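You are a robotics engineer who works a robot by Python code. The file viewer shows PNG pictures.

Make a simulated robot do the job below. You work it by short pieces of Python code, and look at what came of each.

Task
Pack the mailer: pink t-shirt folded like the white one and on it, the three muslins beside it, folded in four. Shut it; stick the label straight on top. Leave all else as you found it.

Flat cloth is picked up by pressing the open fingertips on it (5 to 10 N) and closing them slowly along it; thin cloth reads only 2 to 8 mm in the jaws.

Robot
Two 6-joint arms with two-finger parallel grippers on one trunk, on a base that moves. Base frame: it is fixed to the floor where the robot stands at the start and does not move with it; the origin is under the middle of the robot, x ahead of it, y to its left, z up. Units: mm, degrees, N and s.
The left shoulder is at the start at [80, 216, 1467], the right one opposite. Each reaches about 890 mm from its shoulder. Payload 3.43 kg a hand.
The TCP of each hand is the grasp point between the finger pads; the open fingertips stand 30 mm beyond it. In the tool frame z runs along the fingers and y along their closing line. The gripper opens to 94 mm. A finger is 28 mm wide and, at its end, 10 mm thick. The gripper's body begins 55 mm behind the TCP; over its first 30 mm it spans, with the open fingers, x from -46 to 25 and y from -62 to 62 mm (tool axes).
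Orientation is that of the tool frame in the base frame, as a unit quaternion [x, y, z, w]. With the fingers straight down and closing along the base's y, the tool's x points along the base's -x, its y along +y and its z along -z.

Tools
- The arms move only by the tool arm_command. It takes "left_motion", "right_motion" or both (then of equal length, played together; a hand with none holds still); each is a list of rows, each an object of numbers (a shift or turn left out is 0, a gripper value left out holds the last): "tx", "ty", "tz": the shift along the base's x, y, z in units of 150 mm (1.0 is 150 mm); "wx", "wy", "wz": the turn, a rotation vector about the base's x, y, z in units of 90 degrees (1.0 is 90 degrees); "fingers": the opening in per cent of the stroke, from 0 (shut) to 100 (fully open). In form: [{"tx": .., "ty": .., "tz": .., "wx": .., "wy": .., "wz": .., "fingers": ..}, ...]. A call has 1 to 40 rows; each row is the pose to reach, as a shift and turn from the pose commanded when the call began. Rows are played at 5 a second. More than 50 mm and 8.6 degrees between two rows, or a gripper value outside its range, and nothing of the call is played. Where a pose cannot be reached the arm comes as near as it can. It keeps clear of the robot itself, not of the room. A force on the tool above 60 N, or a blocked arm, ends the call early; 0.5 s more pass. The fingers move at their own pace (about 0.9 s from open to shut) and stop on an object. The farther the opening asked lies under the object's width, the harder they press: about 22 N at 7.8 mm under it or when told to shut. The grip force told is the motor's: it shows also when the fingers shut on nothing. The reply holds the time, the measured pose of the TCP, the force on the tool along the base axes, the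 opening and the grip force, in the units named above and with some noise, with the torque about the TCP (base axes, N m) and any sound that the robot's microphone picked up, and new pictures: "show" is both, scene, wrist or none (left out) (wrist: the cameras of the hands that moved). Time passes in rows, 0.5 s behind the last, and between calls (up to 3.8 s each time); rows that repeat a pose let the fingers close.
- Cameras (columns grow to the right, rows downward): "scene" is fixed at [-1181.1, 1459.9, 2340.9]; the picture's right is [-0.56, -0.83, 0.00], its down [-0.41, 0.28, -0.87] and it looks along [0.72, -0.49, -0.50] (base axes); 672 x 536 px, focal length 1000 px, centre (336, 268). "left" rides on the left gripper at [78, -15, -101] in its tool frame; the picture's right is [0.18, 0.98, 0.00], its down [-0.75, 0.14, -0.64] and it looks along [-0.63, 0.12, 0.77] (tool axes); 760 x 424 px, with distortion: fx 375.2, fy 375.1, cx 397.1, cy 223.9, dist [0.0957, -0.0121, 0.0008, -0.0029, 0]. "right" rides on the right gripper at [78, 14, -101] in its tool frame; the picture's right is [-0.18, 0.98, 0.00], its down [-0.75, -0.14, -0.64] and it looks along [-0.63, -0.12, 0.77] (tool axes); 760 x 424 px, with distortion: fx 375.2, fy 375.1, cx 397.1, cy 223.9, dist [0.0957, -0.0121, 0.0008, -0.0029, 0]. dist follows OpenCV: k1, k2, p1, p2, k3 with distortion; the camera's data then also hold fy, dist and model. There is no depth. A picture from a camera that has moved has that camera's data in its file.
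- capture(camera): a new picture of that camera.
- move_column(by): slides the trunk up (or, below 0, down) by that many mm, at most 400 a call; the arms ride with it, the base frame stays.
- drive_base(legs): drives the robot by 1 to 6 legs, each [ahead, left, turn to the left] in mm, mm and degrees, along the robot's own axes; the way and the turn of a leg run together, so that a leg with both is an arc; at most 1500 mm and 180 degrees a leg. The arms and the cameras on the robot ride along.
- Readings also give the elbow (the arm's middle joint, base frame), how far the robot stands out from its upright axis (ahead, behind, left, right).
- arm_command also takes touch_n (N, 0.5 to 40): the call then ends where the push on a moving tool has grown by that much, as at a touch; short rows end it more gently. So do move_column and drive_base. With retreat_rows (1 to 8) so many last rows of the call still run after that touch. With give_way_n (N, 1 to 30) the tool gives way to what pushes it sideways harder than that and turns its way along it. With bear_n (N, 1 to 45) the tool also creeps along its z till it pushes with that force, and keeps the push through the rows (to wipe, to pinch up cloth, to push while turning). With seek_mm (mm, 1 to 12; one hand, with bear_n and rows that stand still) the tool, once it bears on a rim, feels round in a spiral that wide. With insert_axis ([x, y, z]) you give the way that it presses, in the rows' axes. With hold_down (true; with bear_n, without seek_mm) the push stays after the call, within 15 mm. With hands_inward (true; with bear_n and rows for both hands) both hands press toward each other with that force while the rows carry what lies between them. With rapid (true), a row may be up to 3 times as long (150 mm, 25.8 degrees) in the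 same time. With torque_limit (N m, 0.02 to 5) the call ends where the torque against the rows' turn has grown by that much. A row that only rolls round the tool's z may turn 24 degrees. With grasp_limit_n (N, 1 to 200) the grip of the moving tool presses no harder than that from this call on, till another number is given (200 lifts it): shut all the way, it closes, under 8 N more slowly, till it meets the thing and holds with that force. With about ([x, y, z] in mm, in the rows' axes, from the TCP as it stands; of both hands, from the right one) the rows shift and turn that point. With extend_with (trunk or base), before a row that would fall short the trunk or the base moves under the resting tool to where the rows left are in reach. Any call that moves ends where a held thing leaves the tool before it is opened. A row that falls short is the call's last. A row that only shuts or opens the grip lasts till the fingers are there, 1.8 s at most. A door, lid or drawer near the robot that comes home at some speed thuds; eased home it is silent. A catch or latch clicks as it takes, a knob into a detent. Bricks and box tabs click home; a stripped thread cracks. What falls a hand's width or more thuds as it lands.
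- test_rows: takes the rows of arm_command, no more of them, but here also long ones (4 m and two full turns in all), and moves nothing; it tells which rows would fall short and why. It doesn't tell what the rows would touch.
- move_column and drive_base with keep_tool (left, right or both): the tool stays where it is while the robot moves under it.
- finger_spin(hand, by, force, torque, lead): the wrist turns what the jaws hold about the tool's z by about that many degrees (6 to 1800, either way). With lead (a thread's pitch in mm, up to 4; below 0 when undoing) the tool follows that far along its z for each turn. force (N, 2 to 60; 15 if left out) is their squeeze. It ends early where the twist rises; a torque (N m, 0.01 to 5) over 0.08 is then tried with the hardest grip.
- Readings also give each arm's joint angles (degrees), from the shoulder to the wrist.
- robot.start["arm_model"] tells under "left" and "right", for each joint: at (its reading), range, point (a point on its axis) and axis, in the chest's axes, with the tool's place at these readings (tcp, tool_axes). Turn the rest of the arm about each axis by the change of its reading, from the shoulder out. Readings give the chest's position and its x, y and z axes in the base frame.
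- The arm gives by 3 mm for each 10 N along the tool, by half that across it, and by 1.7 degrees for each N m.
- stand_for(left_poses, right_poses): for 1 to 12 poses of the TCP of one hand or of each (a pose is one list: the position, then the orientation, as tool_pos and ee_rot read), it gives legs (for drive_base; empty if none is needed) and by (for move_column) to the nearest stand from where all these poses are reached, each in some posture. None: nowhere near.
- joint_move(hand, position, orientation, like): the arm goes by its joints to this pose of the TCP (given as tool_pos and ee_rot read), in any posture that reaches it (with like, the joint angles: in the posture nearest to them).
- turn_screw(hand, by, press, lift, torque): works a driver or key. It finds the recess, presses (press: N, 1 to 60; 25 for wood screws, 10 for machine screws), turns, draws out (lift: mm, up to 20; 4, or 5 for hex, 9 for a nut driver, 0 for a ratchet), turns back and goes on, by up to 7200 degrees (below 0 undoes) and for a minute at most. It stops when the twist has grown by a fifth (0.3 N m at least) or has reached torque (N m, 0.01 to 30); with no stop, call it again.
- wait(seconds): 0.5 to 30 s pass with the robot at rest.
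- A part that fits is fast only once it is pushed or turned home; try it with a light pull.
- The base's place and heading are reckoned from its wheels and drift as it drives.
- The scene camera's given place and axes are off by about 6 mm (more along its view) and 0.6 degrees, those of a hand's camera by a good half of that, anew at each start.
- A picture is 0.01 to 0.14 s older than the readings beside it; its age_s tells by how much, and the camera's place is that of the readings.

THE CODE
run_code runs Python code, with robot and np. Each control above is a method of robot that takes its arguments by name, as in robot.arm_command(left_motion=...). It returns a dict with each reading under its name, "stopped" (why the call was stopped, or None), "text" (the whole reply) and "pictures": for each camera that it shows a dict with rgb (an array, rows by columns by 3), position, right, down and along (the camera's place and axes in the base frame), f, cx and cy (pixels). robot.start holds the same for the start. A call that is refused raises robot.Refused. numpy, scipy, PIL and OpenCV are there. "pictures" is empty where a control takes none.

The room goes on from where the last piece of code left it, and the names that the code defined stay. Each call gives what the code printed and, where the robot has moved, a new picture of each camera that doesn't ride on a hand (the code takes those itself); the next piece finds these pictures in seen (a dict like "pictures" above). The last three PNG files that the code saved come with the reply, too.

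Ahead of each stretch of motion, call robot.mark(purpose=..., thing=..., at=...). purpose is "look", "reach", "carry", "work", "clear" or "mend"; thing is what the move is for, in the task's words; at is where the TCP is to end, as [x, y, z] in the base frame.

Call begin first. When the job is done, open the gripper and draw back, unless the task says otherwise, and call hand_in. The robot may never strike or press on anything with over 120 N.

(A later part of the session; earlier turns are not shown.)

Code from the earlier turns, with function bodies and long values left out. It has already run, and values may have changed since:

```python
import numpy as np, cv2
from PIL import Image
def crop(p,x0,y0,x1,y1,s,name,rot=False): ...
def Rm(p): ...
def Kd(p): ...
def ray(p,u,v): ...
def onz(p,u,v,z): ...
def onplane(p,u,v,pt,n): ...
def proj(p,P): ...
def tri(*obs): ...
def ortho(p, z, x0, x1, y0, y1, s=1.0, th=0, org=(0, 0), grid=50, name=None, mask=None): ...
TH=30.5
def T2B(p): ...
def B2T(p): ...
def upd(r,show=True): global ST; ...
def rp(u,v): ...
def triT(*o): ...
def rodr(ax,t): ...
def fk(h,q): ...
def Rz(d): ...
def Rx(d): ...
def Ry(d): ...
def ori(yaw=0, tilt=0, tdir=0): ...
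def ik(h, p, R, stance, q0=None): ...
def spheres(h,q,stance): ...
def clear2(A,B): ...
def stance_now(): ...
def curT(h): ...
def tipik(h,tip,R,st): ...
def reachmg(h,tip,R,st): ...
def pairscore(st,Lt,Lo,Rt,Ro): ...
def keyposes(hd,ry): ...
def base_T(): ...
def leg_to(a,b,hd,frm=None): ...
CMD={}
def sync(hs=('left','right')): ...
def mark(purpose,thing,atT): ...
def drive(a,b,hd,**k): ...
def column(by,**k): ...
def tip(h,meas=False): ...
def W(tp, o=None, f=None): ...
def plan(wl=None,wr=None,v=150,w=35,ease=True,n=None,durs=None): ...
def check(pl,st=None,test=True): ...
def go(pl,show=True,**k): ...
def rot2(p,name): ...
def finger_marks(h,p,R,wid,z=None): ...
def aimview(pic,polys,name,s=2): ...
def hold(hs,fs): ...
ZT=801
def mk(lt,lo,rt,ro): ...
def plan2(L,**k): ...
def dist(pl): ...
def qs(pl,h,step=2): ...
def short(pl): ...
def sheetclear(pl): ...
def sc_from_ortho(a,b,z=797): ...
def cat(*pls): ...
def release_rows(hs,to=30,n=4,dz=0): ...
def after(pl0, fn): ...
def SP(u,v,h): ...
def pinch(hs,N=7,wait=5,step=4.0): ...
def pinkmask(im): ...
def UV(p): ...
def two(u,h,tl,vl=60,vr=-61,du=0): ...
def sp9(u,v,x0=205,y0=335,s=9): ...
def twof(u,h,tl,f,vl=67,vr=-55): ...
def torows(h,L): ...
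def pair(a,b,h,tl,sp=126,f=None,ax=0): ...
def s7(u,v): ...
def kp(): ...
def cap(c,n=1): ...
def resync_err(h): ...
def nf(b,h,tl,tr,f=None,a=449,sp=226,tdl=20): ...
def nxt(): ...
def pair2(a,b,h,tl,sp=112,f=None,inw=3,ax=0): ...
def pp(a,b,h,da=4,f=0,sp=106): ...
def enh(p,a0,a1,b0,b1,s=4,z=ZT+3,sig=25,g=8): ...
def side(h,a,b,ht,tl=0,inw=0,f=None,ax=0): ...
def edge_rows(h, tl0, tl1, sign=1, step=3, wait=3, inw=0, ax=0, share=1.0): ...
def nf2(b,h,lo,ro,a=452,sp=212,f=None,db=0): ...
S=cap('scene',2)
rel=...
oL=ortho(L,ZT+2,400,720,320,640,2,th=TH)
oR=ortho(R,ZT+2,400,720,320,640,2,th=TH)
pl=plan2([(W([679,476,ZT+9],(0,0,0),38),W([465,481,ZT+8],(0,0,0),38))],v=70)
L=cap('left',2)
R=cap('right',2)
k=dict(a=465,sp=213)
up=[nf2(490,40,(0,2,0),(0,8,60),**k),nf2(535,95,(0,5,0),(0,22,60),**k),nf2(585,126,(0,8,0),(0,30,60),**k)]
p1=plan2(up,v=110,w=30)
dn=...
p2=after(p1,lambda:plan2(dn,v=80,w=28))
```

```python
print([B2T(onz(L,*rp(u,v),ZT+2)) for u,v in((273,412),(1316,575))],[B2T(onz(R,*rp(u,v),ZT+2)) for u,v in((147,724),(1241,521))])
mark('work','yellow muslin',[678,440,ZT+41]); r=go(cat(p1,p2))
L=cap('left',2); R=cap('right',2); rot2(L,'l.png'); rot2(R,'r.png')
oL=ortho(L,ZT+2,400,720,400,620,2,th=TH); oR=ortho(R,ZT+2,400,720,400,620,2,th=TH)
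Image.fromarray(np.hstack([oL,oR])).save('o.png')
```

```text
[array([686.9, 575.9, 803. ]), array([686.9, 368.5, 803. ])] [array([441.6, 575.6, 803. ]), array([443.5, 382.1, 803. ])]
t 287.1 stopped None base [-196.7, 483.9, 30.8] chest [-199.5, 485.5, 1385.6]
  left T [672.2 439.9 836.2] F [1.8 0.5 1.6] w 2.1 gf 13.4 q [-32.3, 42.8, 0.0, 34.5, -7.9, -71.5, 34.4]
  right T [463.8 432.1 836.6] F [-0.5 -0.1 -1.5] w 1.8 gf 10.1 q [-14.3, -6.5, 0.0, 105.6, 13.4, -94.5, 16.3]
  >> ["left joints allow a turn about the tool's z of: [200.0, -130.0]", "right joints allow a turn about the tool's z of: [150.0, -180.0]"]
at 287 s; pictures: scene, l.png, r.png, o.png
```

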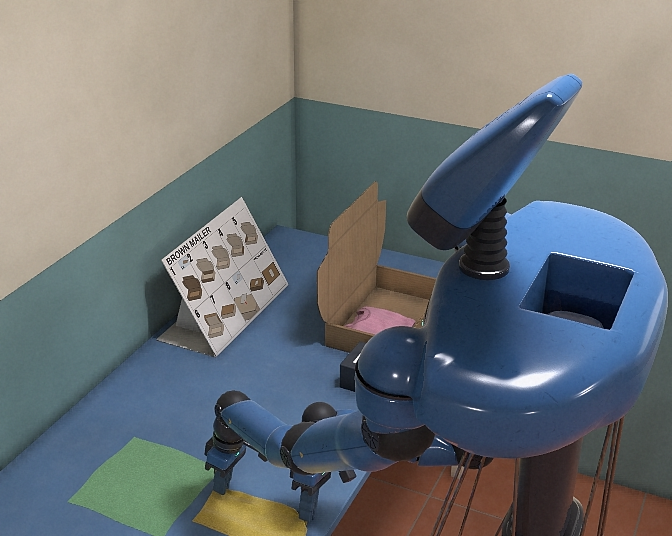

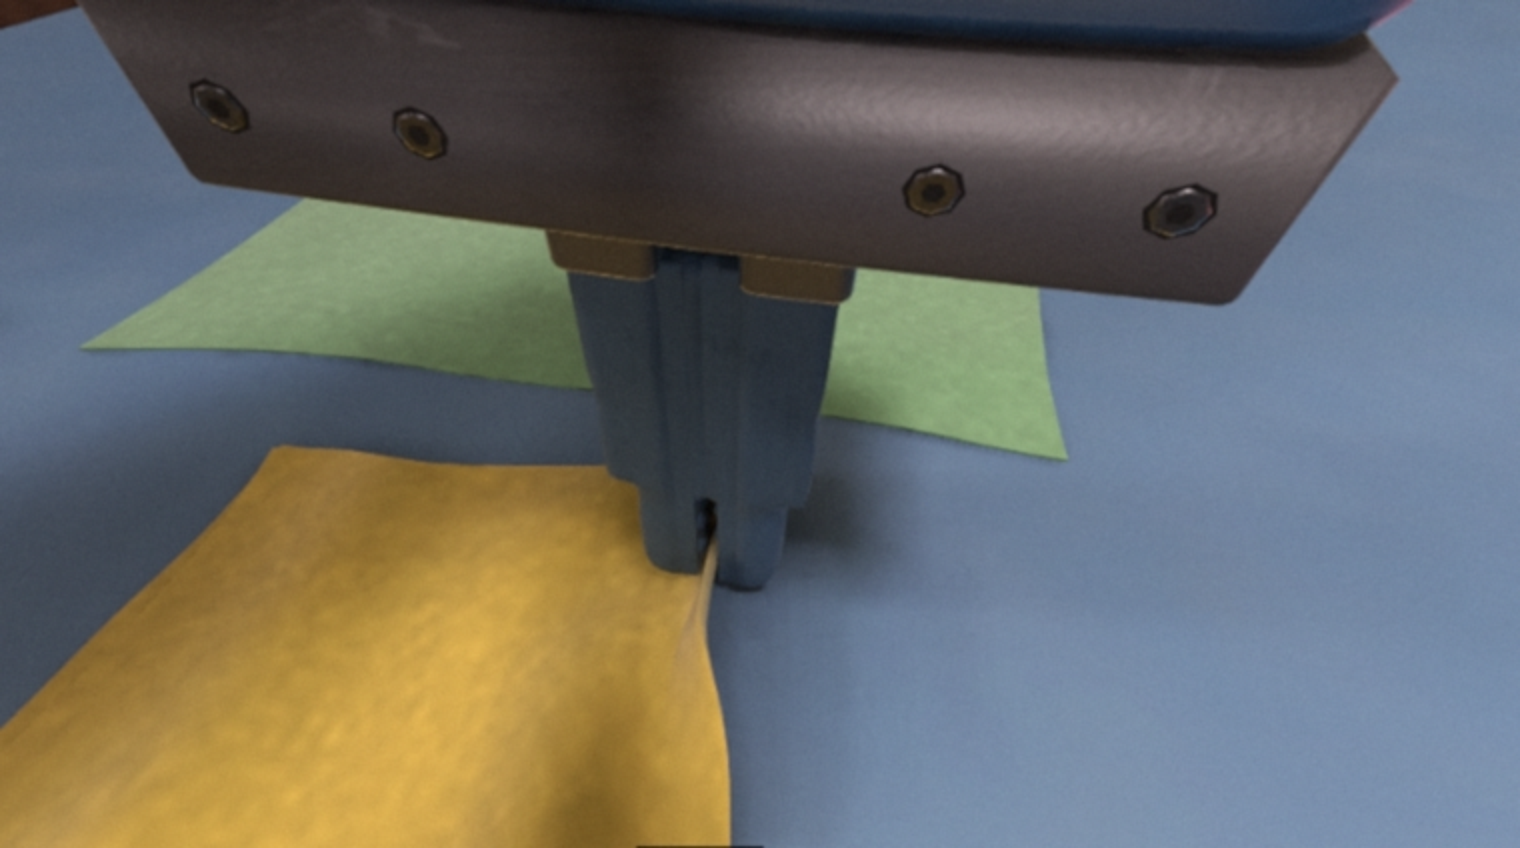

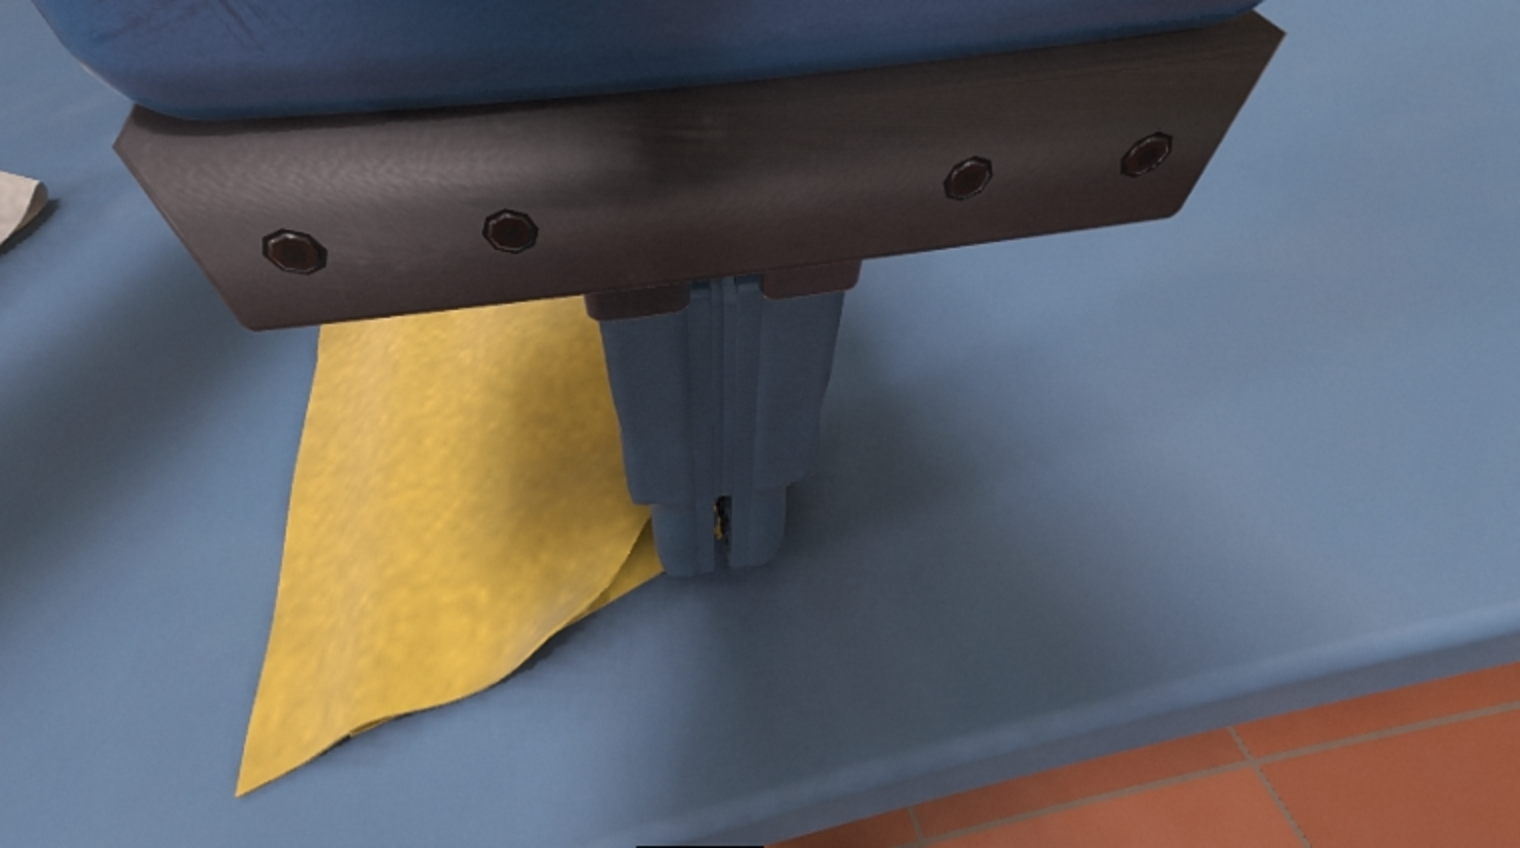

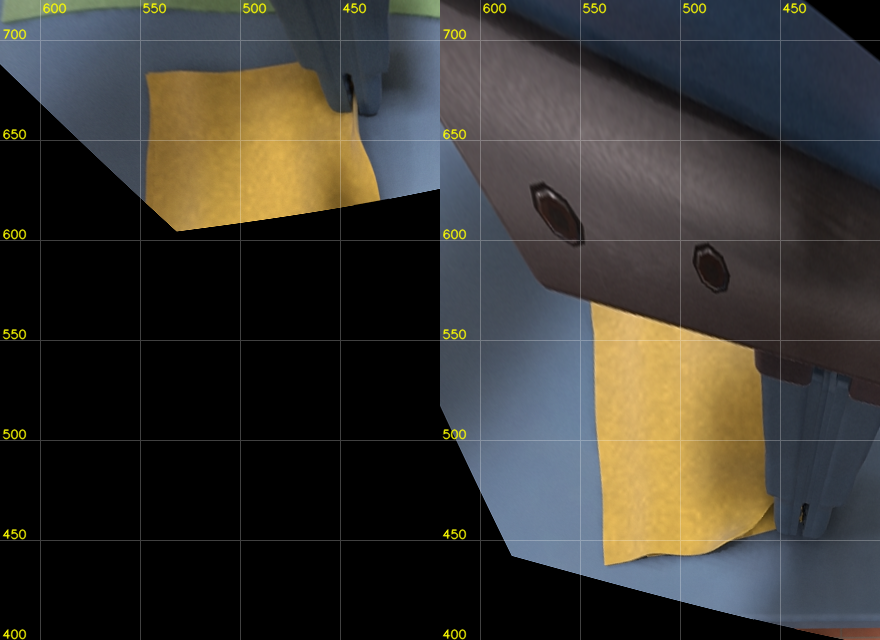

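```python
L=cap('left',10); R=cap('right',10)
x0,y0=rp(720,820); x1,y1=rp(200,480)
crop(R,int(x0),int(y0),int(x1),int(y1),5,'r.png',rot=True)
e=np.hstack([enh(L,590,700,420,560,s=4,sig=30,g=7),enh(R,425,535,420,560,s=4,sig=30,g=7)]); Image.fromarray(e).save('o.png')
```

```text
at 287 s; pictures: r.png, o.png
```

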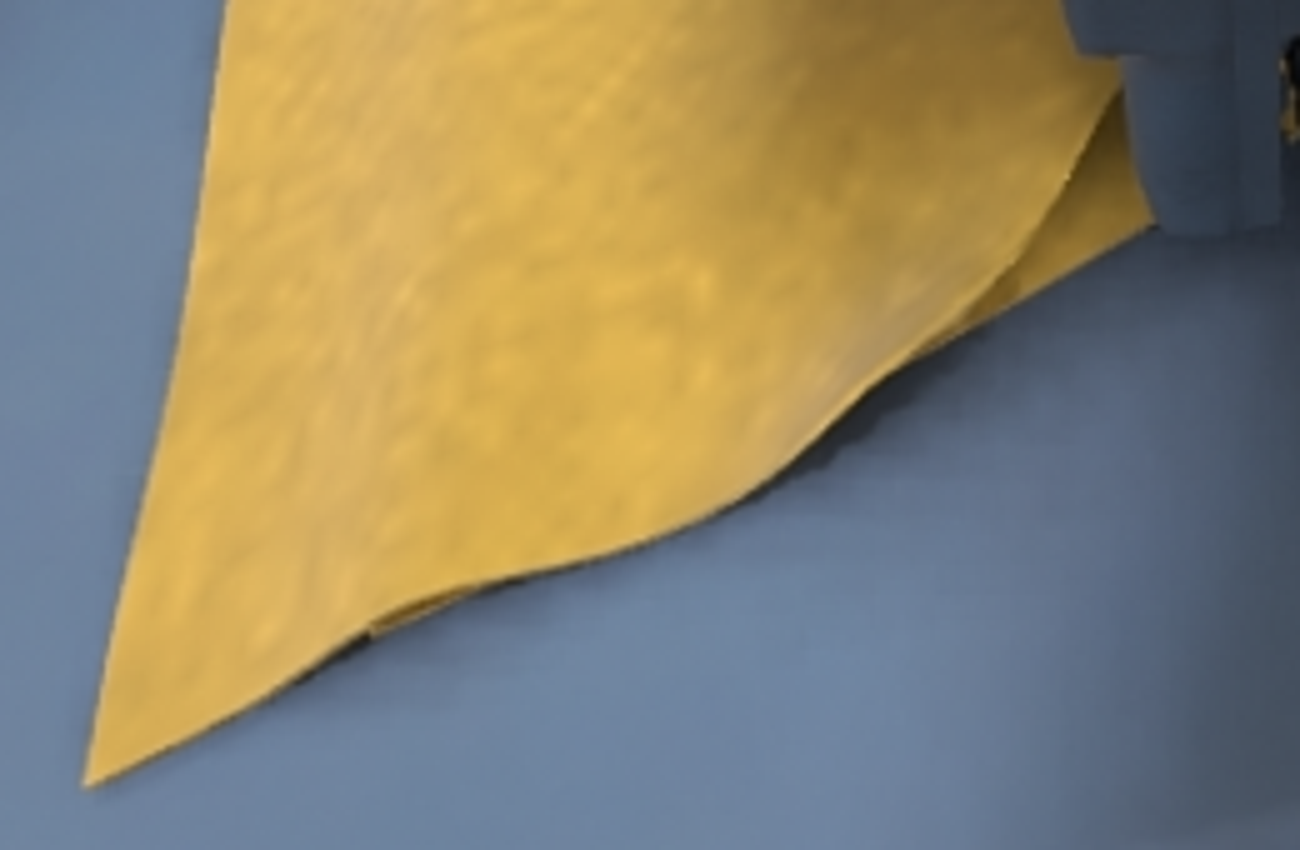

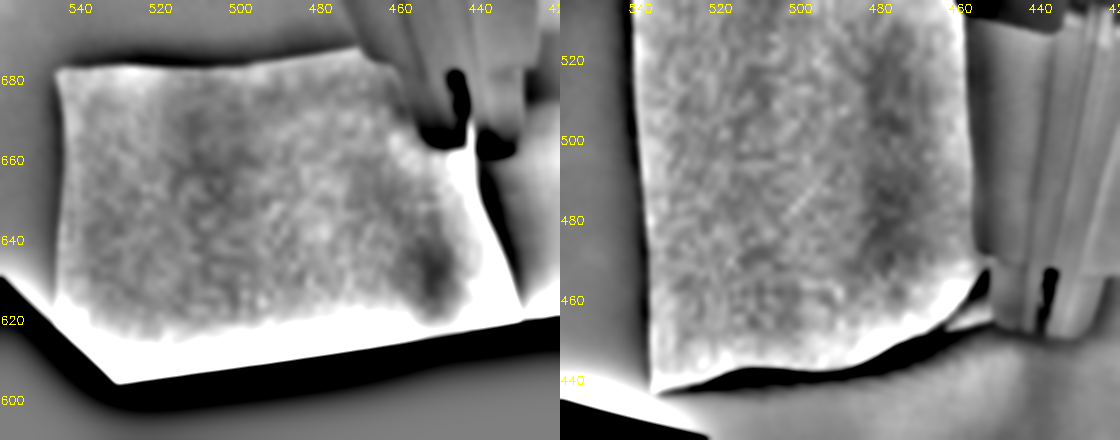

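```python
pl=plan2([nf2(420,12,(0,13,10),(0,12,85),a=465,sp=212)],v=35); check(pl)
mark('work','yellow muslin',[677,420,ZT+41]); r=go(pl)
L=cap('left',6); R=cap('right',6); rot2(L,'l.png'); rot2(R,'r.png')
oL=ortho(L,ZT+2,400,720,380,600,2,th=TH); oR=ortho(R,ZT+2,400,720,380,600,2,th=TH)
Image.fromarray(np.hstack([oL,oR])).save('o.png')
```

```text
left N 5 min margin 25 at 0 max step 5.4 1.0
right N 5 min margin 18 at 4 max step 5.2 0.6
min arm clearance 29 at 4
every row is in reach
t 288.5 stopped None base [-196.6, 483.9, 30.8] chest [-199.3, 485.5, 1385.7]
  left T [669.9 420.8 837.2] F [3.1 1.1 1.9] w 2.1 gf 13.4 q [-34.4, 41.8, 0.0, 36.1, -9.4, -69.4, 36.9]
  right T [464.9 413.  837.8] F [-1.1 -0.6 -1.6] w 1.8 gf 10.9 q [-12.0, -6.6, 0.0, 106.3, 11.8, -96.2, 13.9]
  >> ["left joints allow a turn about the tool's z of: [210.0, -130.0]", "right joints allow a turn about the tool's z of: [150.0, -180.0]"]
at 288 s; pictures: scene, l.png, r.png, o.png
```

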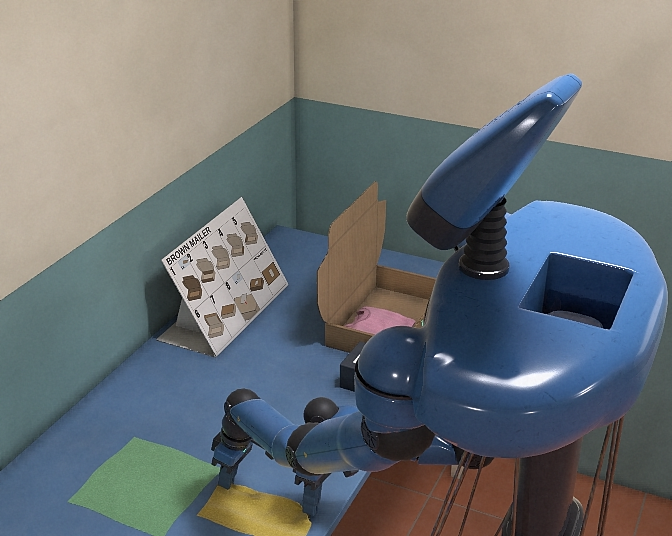

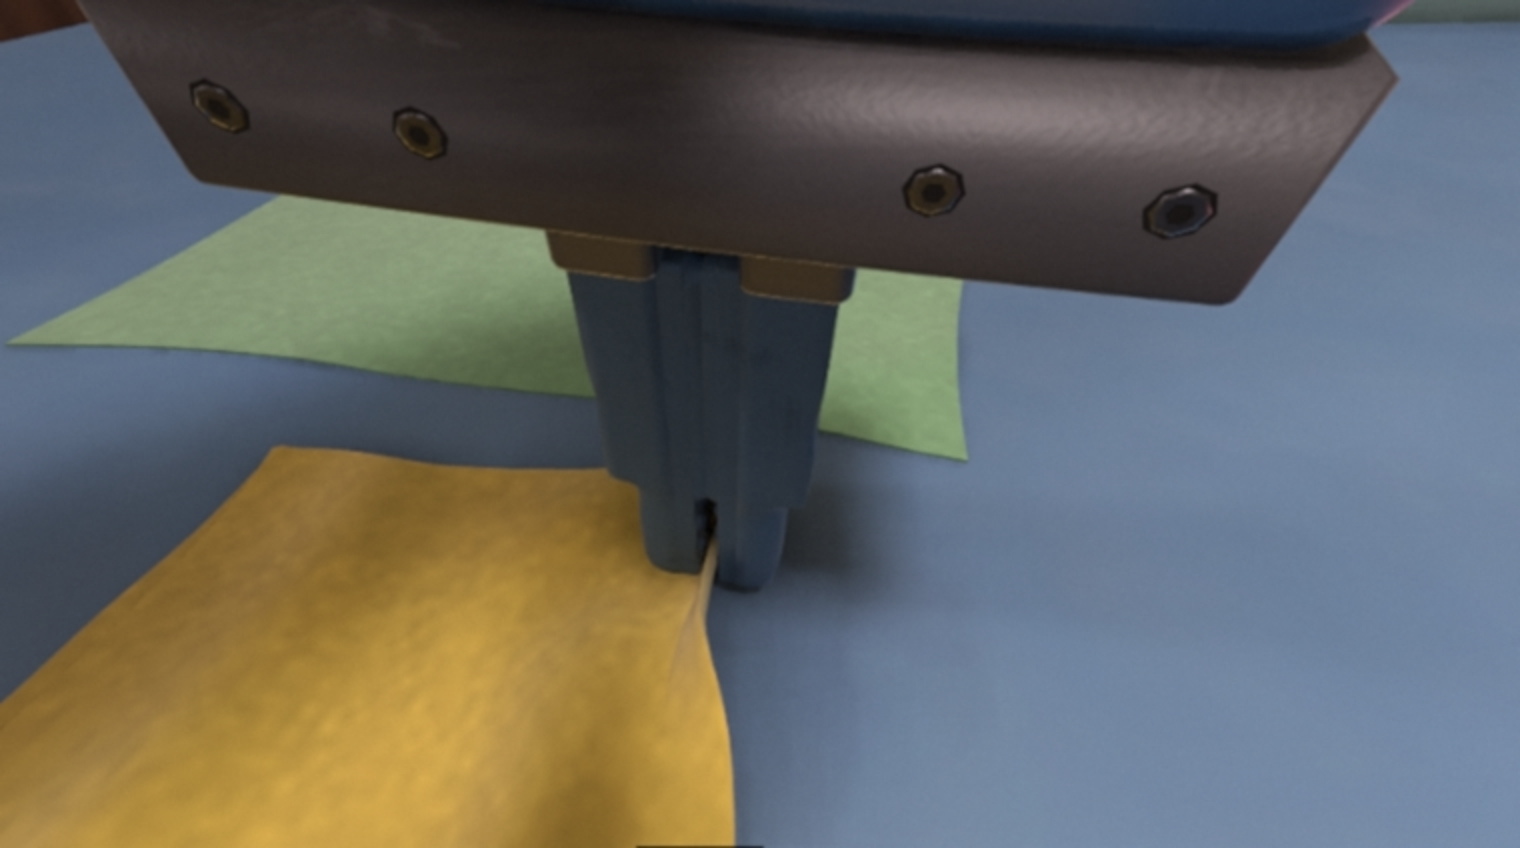

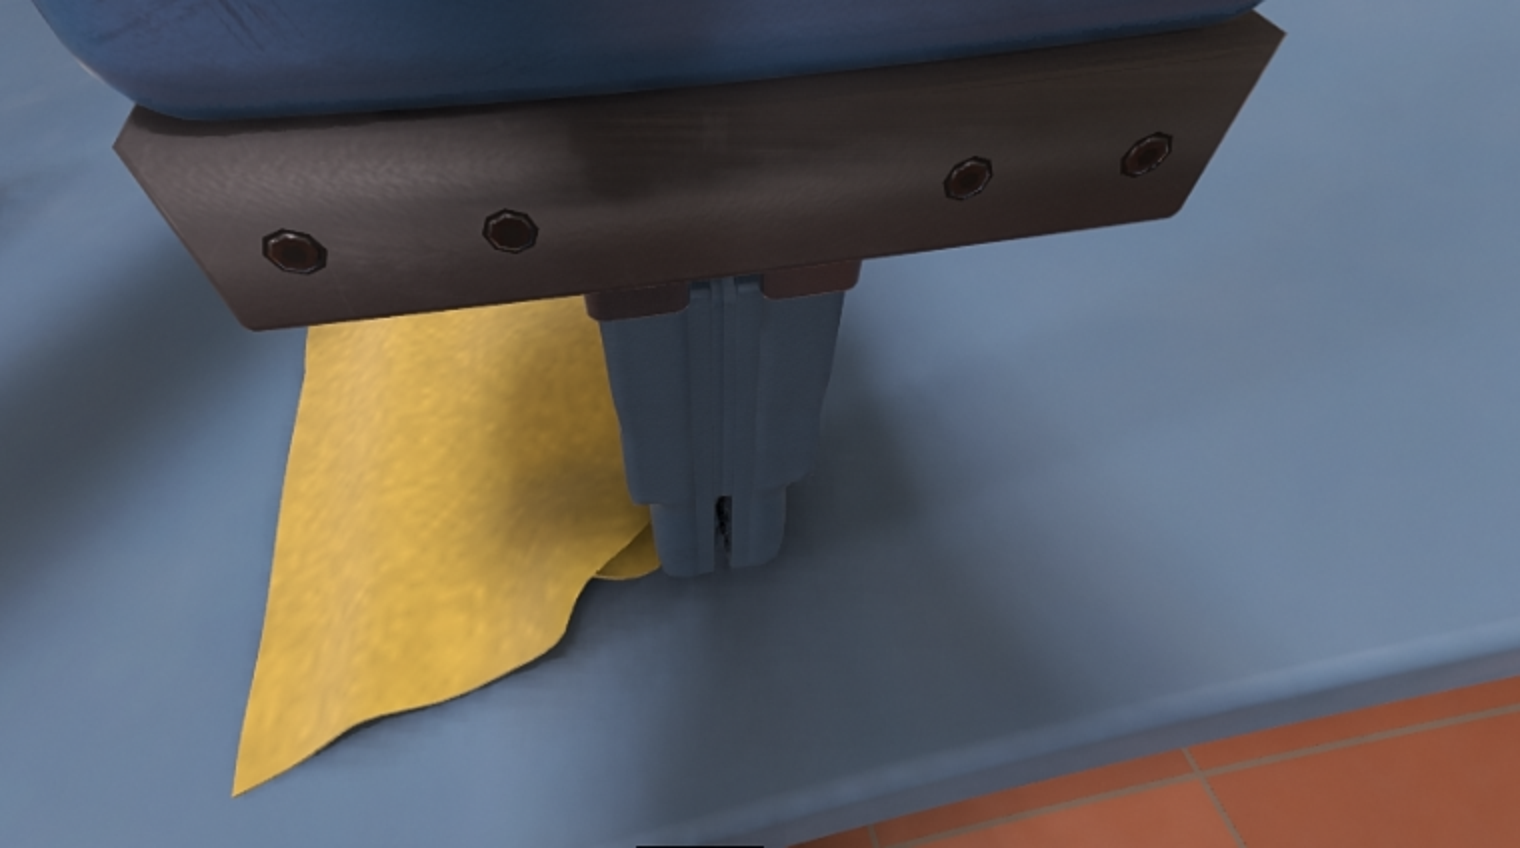

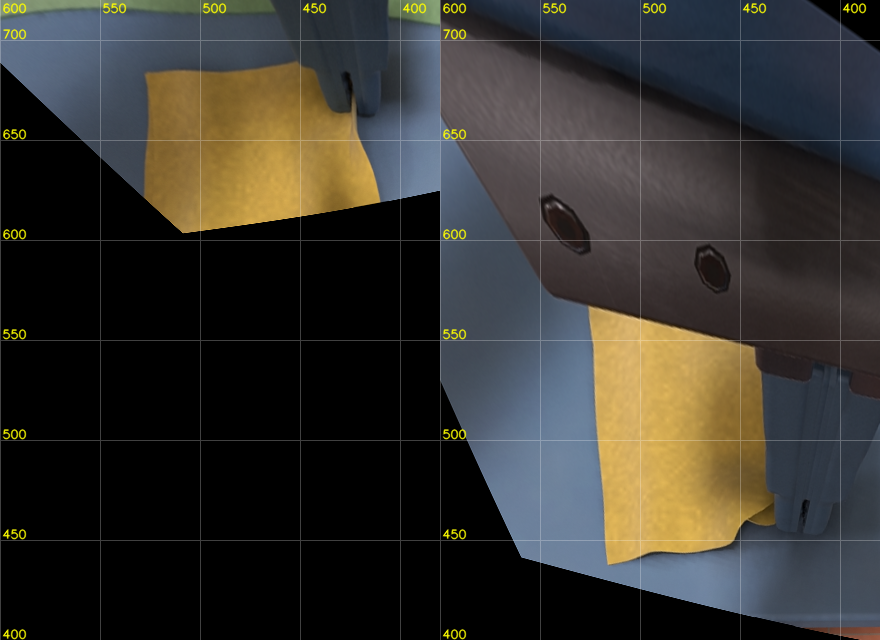

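```python
k=dict(a=465,sp=212)
rel=plan2([nf2(419,12,(0,13,10),(0,12,85),f=12,**k),nf2(416,13,(0,13,10),(0,12,85),f=22,**k),nf2(402,14,(0,13,10),(0,12,85),f=24,**k)],durs=[.5,.4,.4],ease=False)
def nxt():
    return plan2([(W([674,398,ZT+42],(0,13,10),30),W([465,388,ZT+42],(0,14,85),30)),
                  (W([645,500,ZT+72],(-40,8,0),50),W([484,372,ZT+72],(35,10,60),50)),
                  (W([588,552,ZT+66],(-80,3,0),72),W([545,386,ZT+66],(78,4,20),72)),
                  pair(564,468,52,0,122,84)],v=170,w=38)
p2=after(rel,nxt); check(cat(rel,p2))
mark('clear','yellow muslin',[677,402,ZT+44]); r=go(rel,show=False)
mark('reach','yellow muslin',[564,529,ZT+82]); r=go(p2)
L=cap('left',4); R=cap('right',4)
oL=ortho(L,ZT+2,400,720,370,590,2.4,th=TH); oR=ortho(R,ZT+2,400,720,370,590,2.4,th=TH)
Image.fromarray(np.hstack([oL,oR])).save('o.png'); rot2(L,'l.png'); rot2(R,'r.png')
```

```text
left N 23 min margin 12 at 20 max step 25.1 7.1
right N 23 min margin 8 at 15 max step 19.5 7.1
min arm clearance 26 at 22
every row is in reach
  >> ["left joints allow a turn about the tool's z of: [210.0, -130.0]", "right joints allow a turn about the tool's z of: [160.0, -180.0]"]
t 294.2 stopped None base [-196.6, 483.9, 30.8] chest [-199.6, 485.5, 1385.7]
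  left T [562.8 531.1 878.6] F [ 1.2 -1.2  0. ] w 84.3 gf 0.0 q [-26.7, 16.6, 0.0, 86.2, -0.2, -102.9, -63.5]
  right T [564.4 406.5 879. ] F [-1.4  0.1  0.6] w 84.0 gf 0.0 q [-14.1, 11.2, 0.0, 93.9, -0.3, -105.1, -75.7]
  >> ["left joints allow a turn about the tool's z of: [100.0, -230.0]", "right joints allow a turn about the tool's z of: [240.0, -90.0]"]
at 294 s; pictures: scene, o.png, l.png, r.png
```

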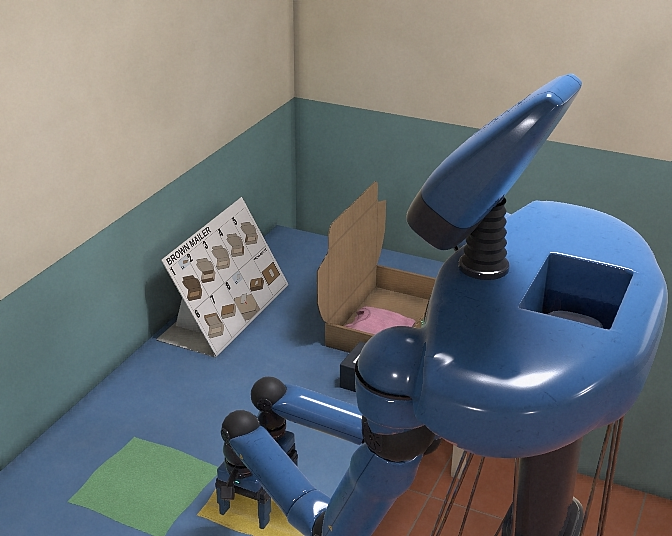

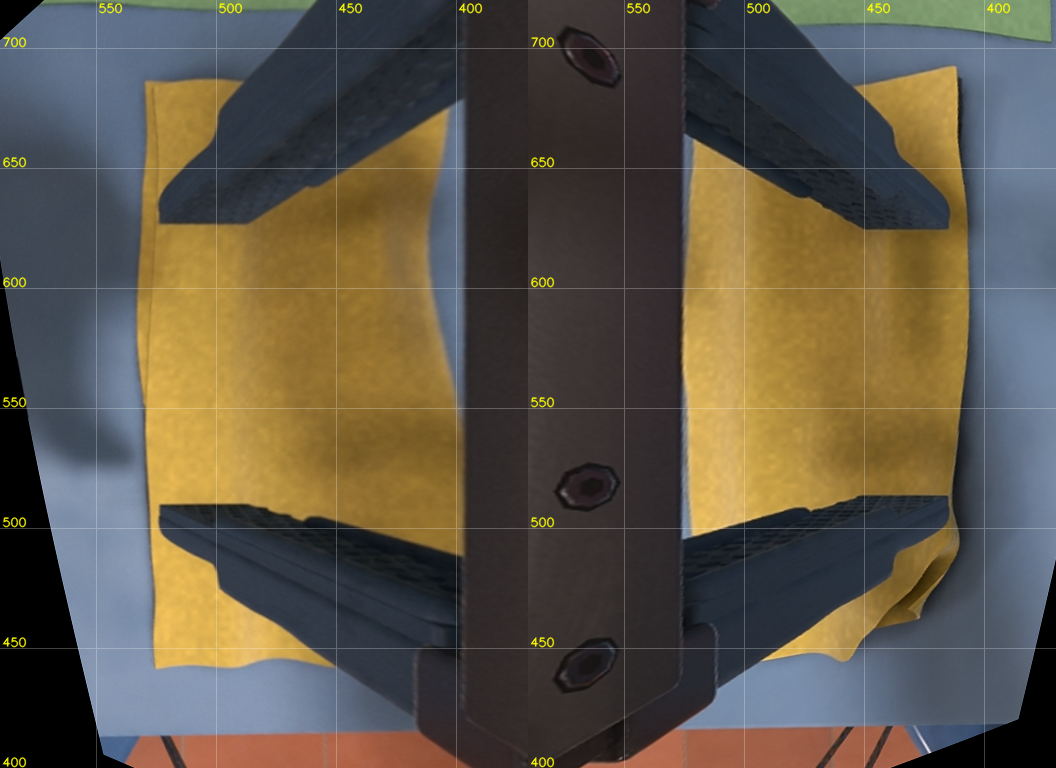

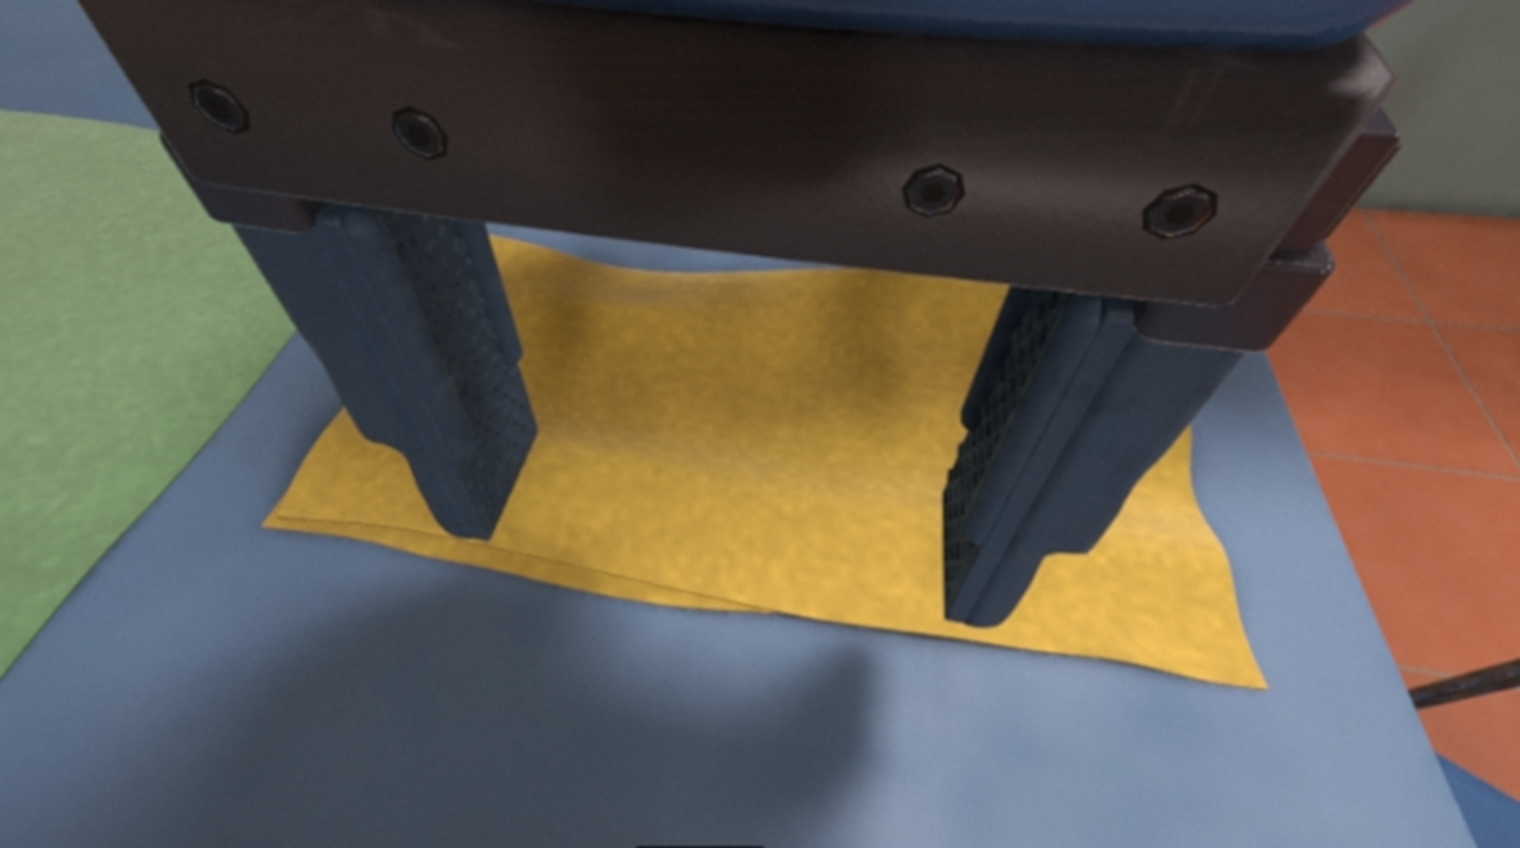

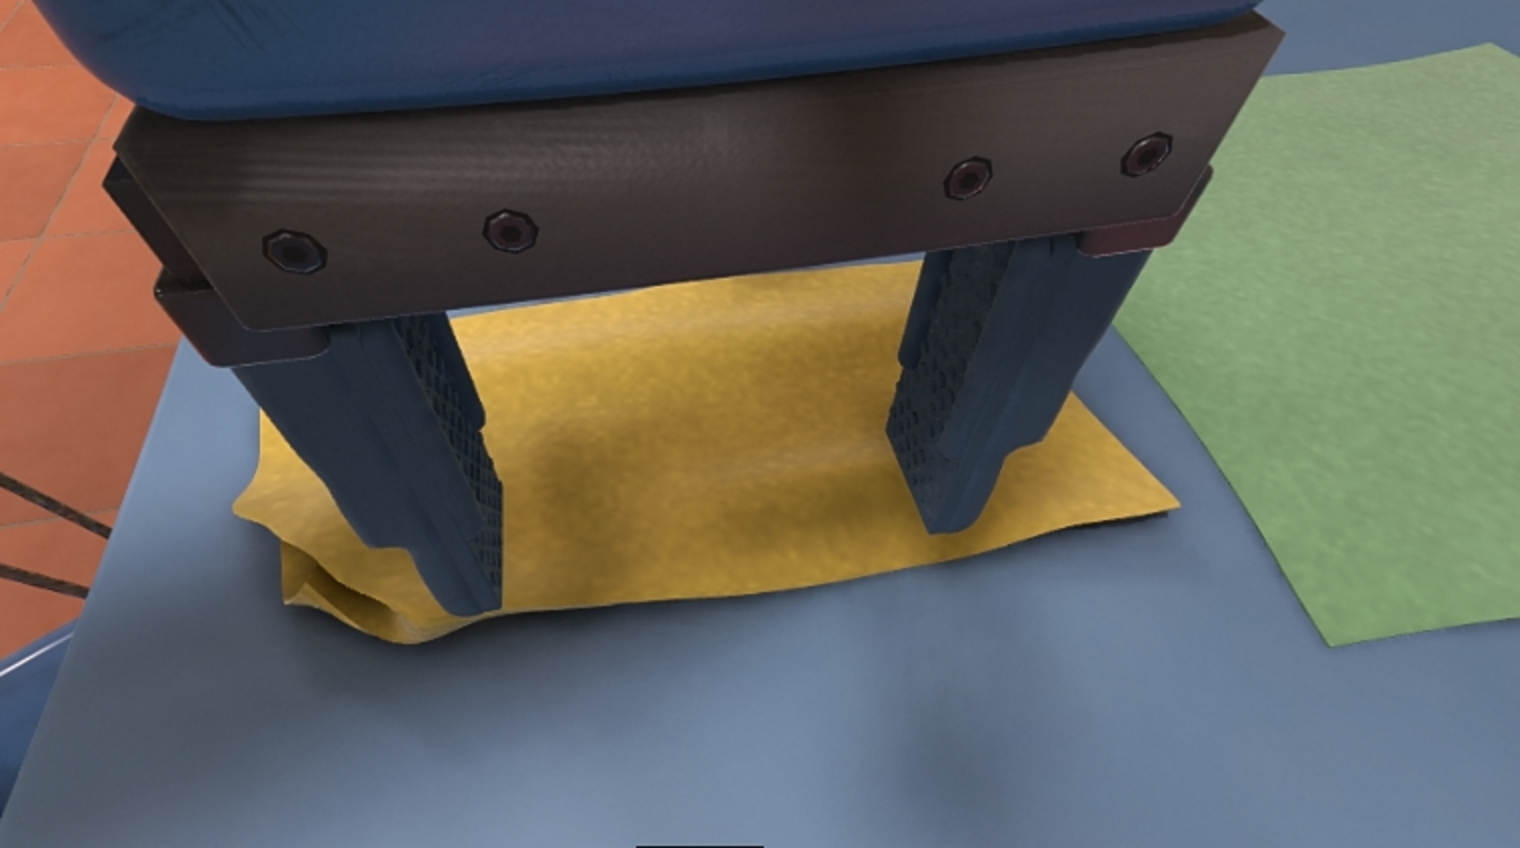

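```python
pl=plan2([(side('left',564,520,8,0,-0.5,80),side('right',570,416,9,0,7,80))],v=60); check(pl)
mark('reach','yellow muslin',[564,520,ZT+32]); r=go(pl,show=False)
fs=[80]*4+list(np.linspace(80,44,13)[1:])
r=go({h:[(CMD[h][0],CMD[h][1],f) for f in fs] for h in('left','right')},bear_n=10)
L=cap('left',3); R=cap('right',3); rot2(L,'l.png'); rot2(R,'r.png')
```

```text
left N 6 min margin 12 at 0 max step 9.7 0.1
right N 6 min margin 10 at 0 max step 9.5 1.5
min arm clearance 20 at 4
every row is in reach
  >> ["left joints allow a turn about the tool's z of: [110.0, -230.0]", "right joints allow a turn about the tool's z of: [140.0, -90.0]"]
t 302.5 stopped None base [-196.6, 483.9, 30.8] chest [-201.8, 484.4, 1385.7]
  left T [562.4 521.1 832.4] F [-0.3 -0.1  9.5] w 44.1 gf 1.3 q [-27.9, 17.4, 0.0, 76.7, -0.4, -94.3, -62.4]
  right T [569.9 413.3 832.1] F [-1.1 -1.5 10.4] w 43.8 gf 0.0 q [-11.5, 11.1, 0.0, 85.2, 6.5, -94.9, -77.6]
  >> ["left joints allow a turn about the tool's z of: [110.0, -230.0]", "right joints allow a turn about the tool's z of: [140.0, -90.0]"]
at 303 s; pictures: scene, l.png, r.png
```

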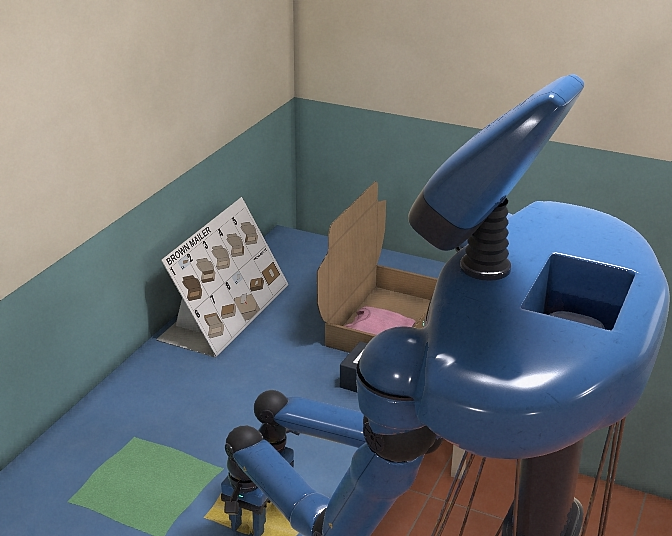

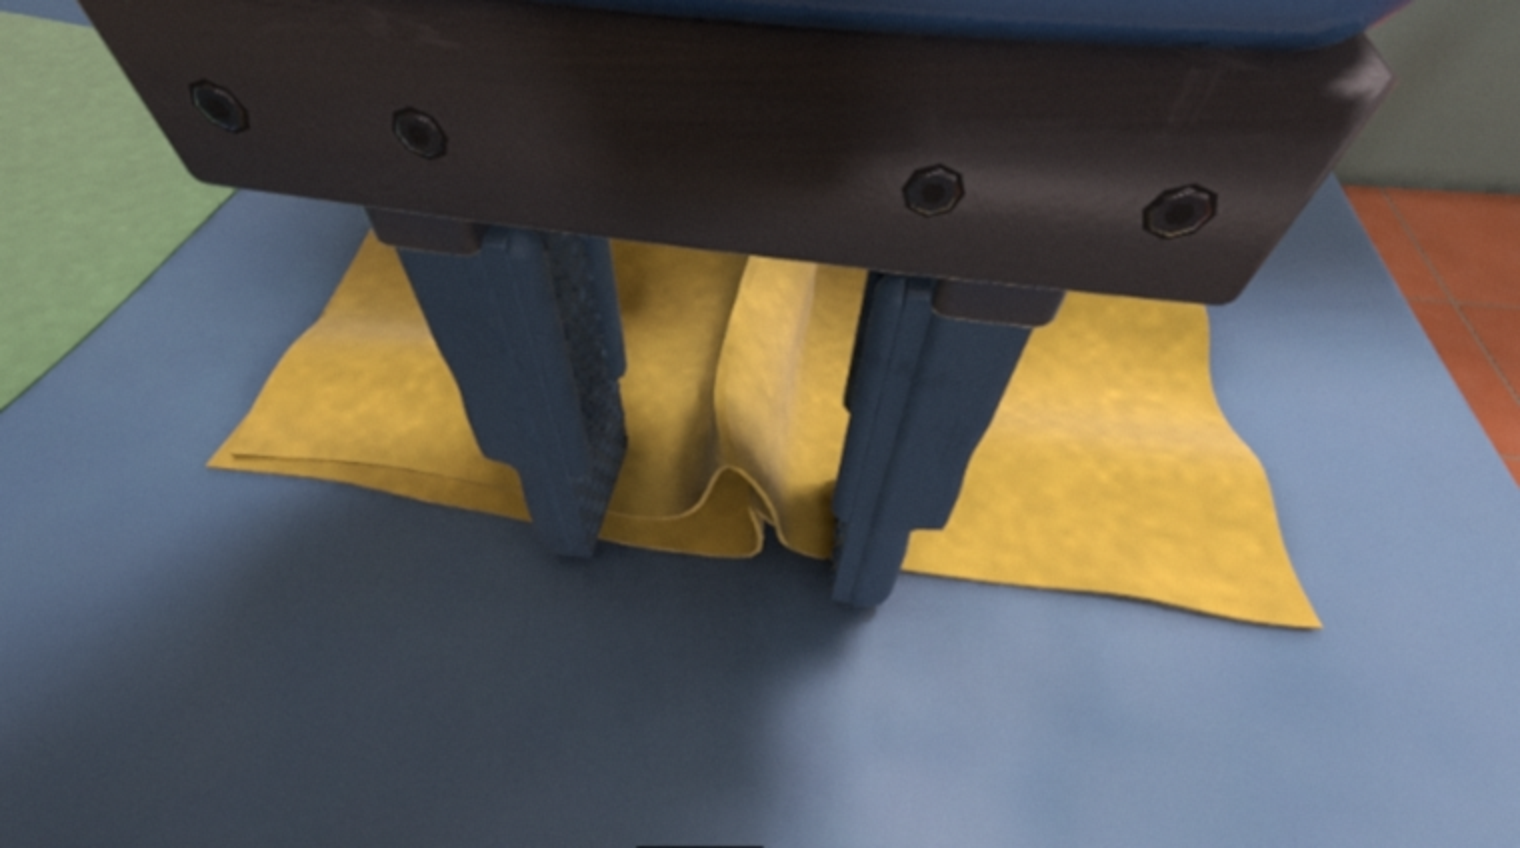

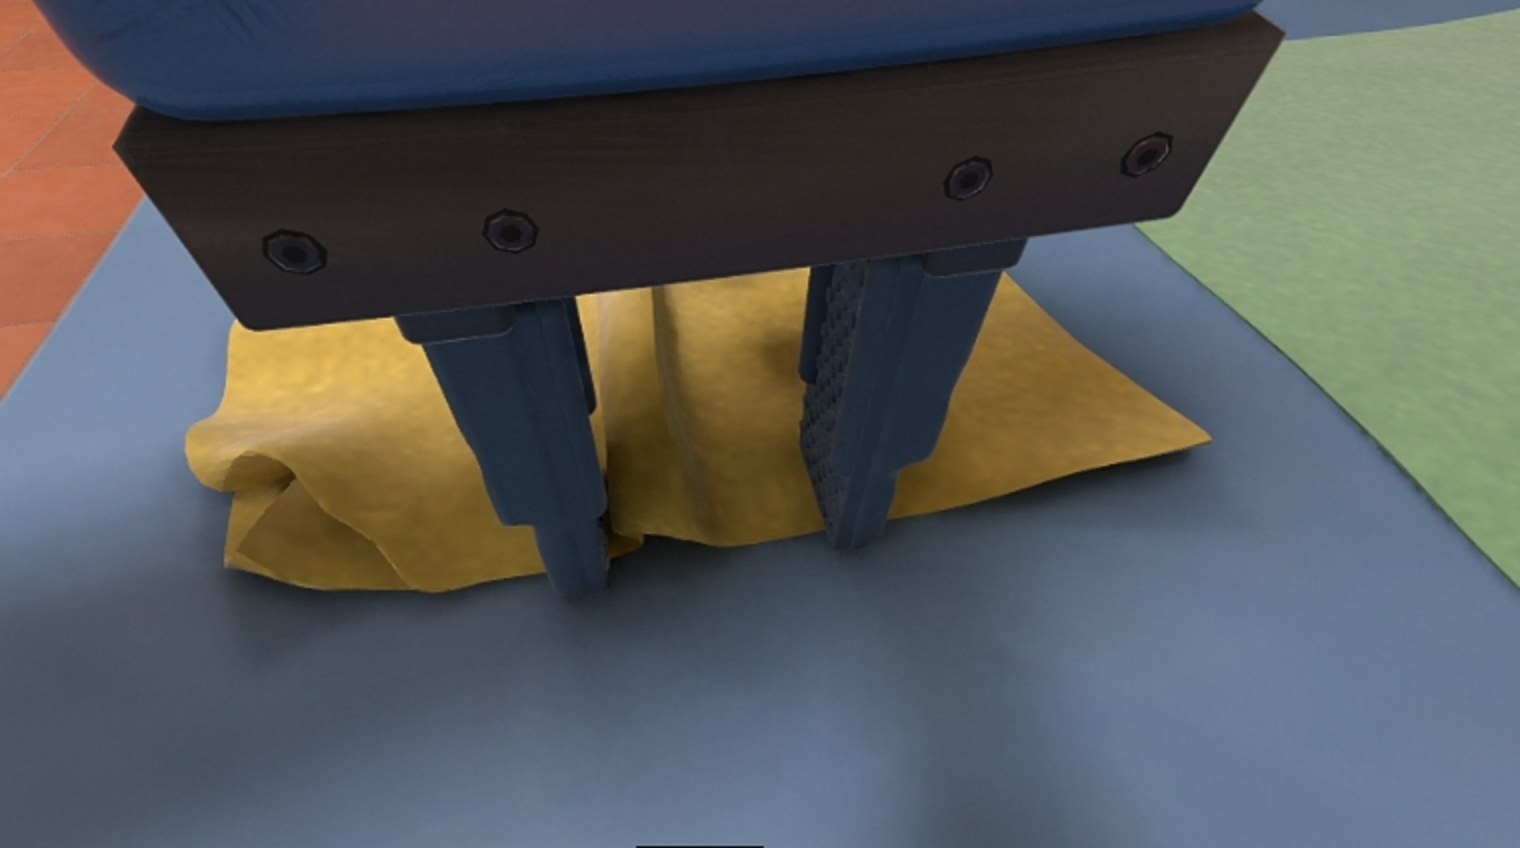

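```python
r=pinch(['left','right'],10,1,3)
L=cap('left',3); R=cap('right',3); rot2(L,'l.png'); rot2(R,'r.png')
oL=ortho(L,ZT+2,440,690,370,590,2.4,th=TH); oR=ortho(R,ZT+2,440,690,370,590,2.4,th=TH)
Image.fromarray(np.hstack([oL,oR])).save('o.png')
```

```text
t 311.1 stopped None base [-196.6, 483.9, 30.8] chest [-201.6, 484.5, 1385.7]
  left T [562.5 521.  832.6] F [-0.3 -1.   9. ] w 5.9 gf 14.6 q [-28.0, 17.3, 0.0, 76.8, -0.7, -94.2, -62.4]
  right T [569.7 413.5 832.1] F [-3.2 -0.7 10.4] w 3.1 gf 22.2 q [-11.6, 11.0, 0.0, 85.2, 6.6, -95.0, -77.6]
  >> ["left joints allow a turn about the tool's z of: [110.0, -230.0]", "right joints allow a turn about the tool's z of: [150.0, -90.0]"]
at 312 s; pictures: scene, l.png, r.png, o.png
```

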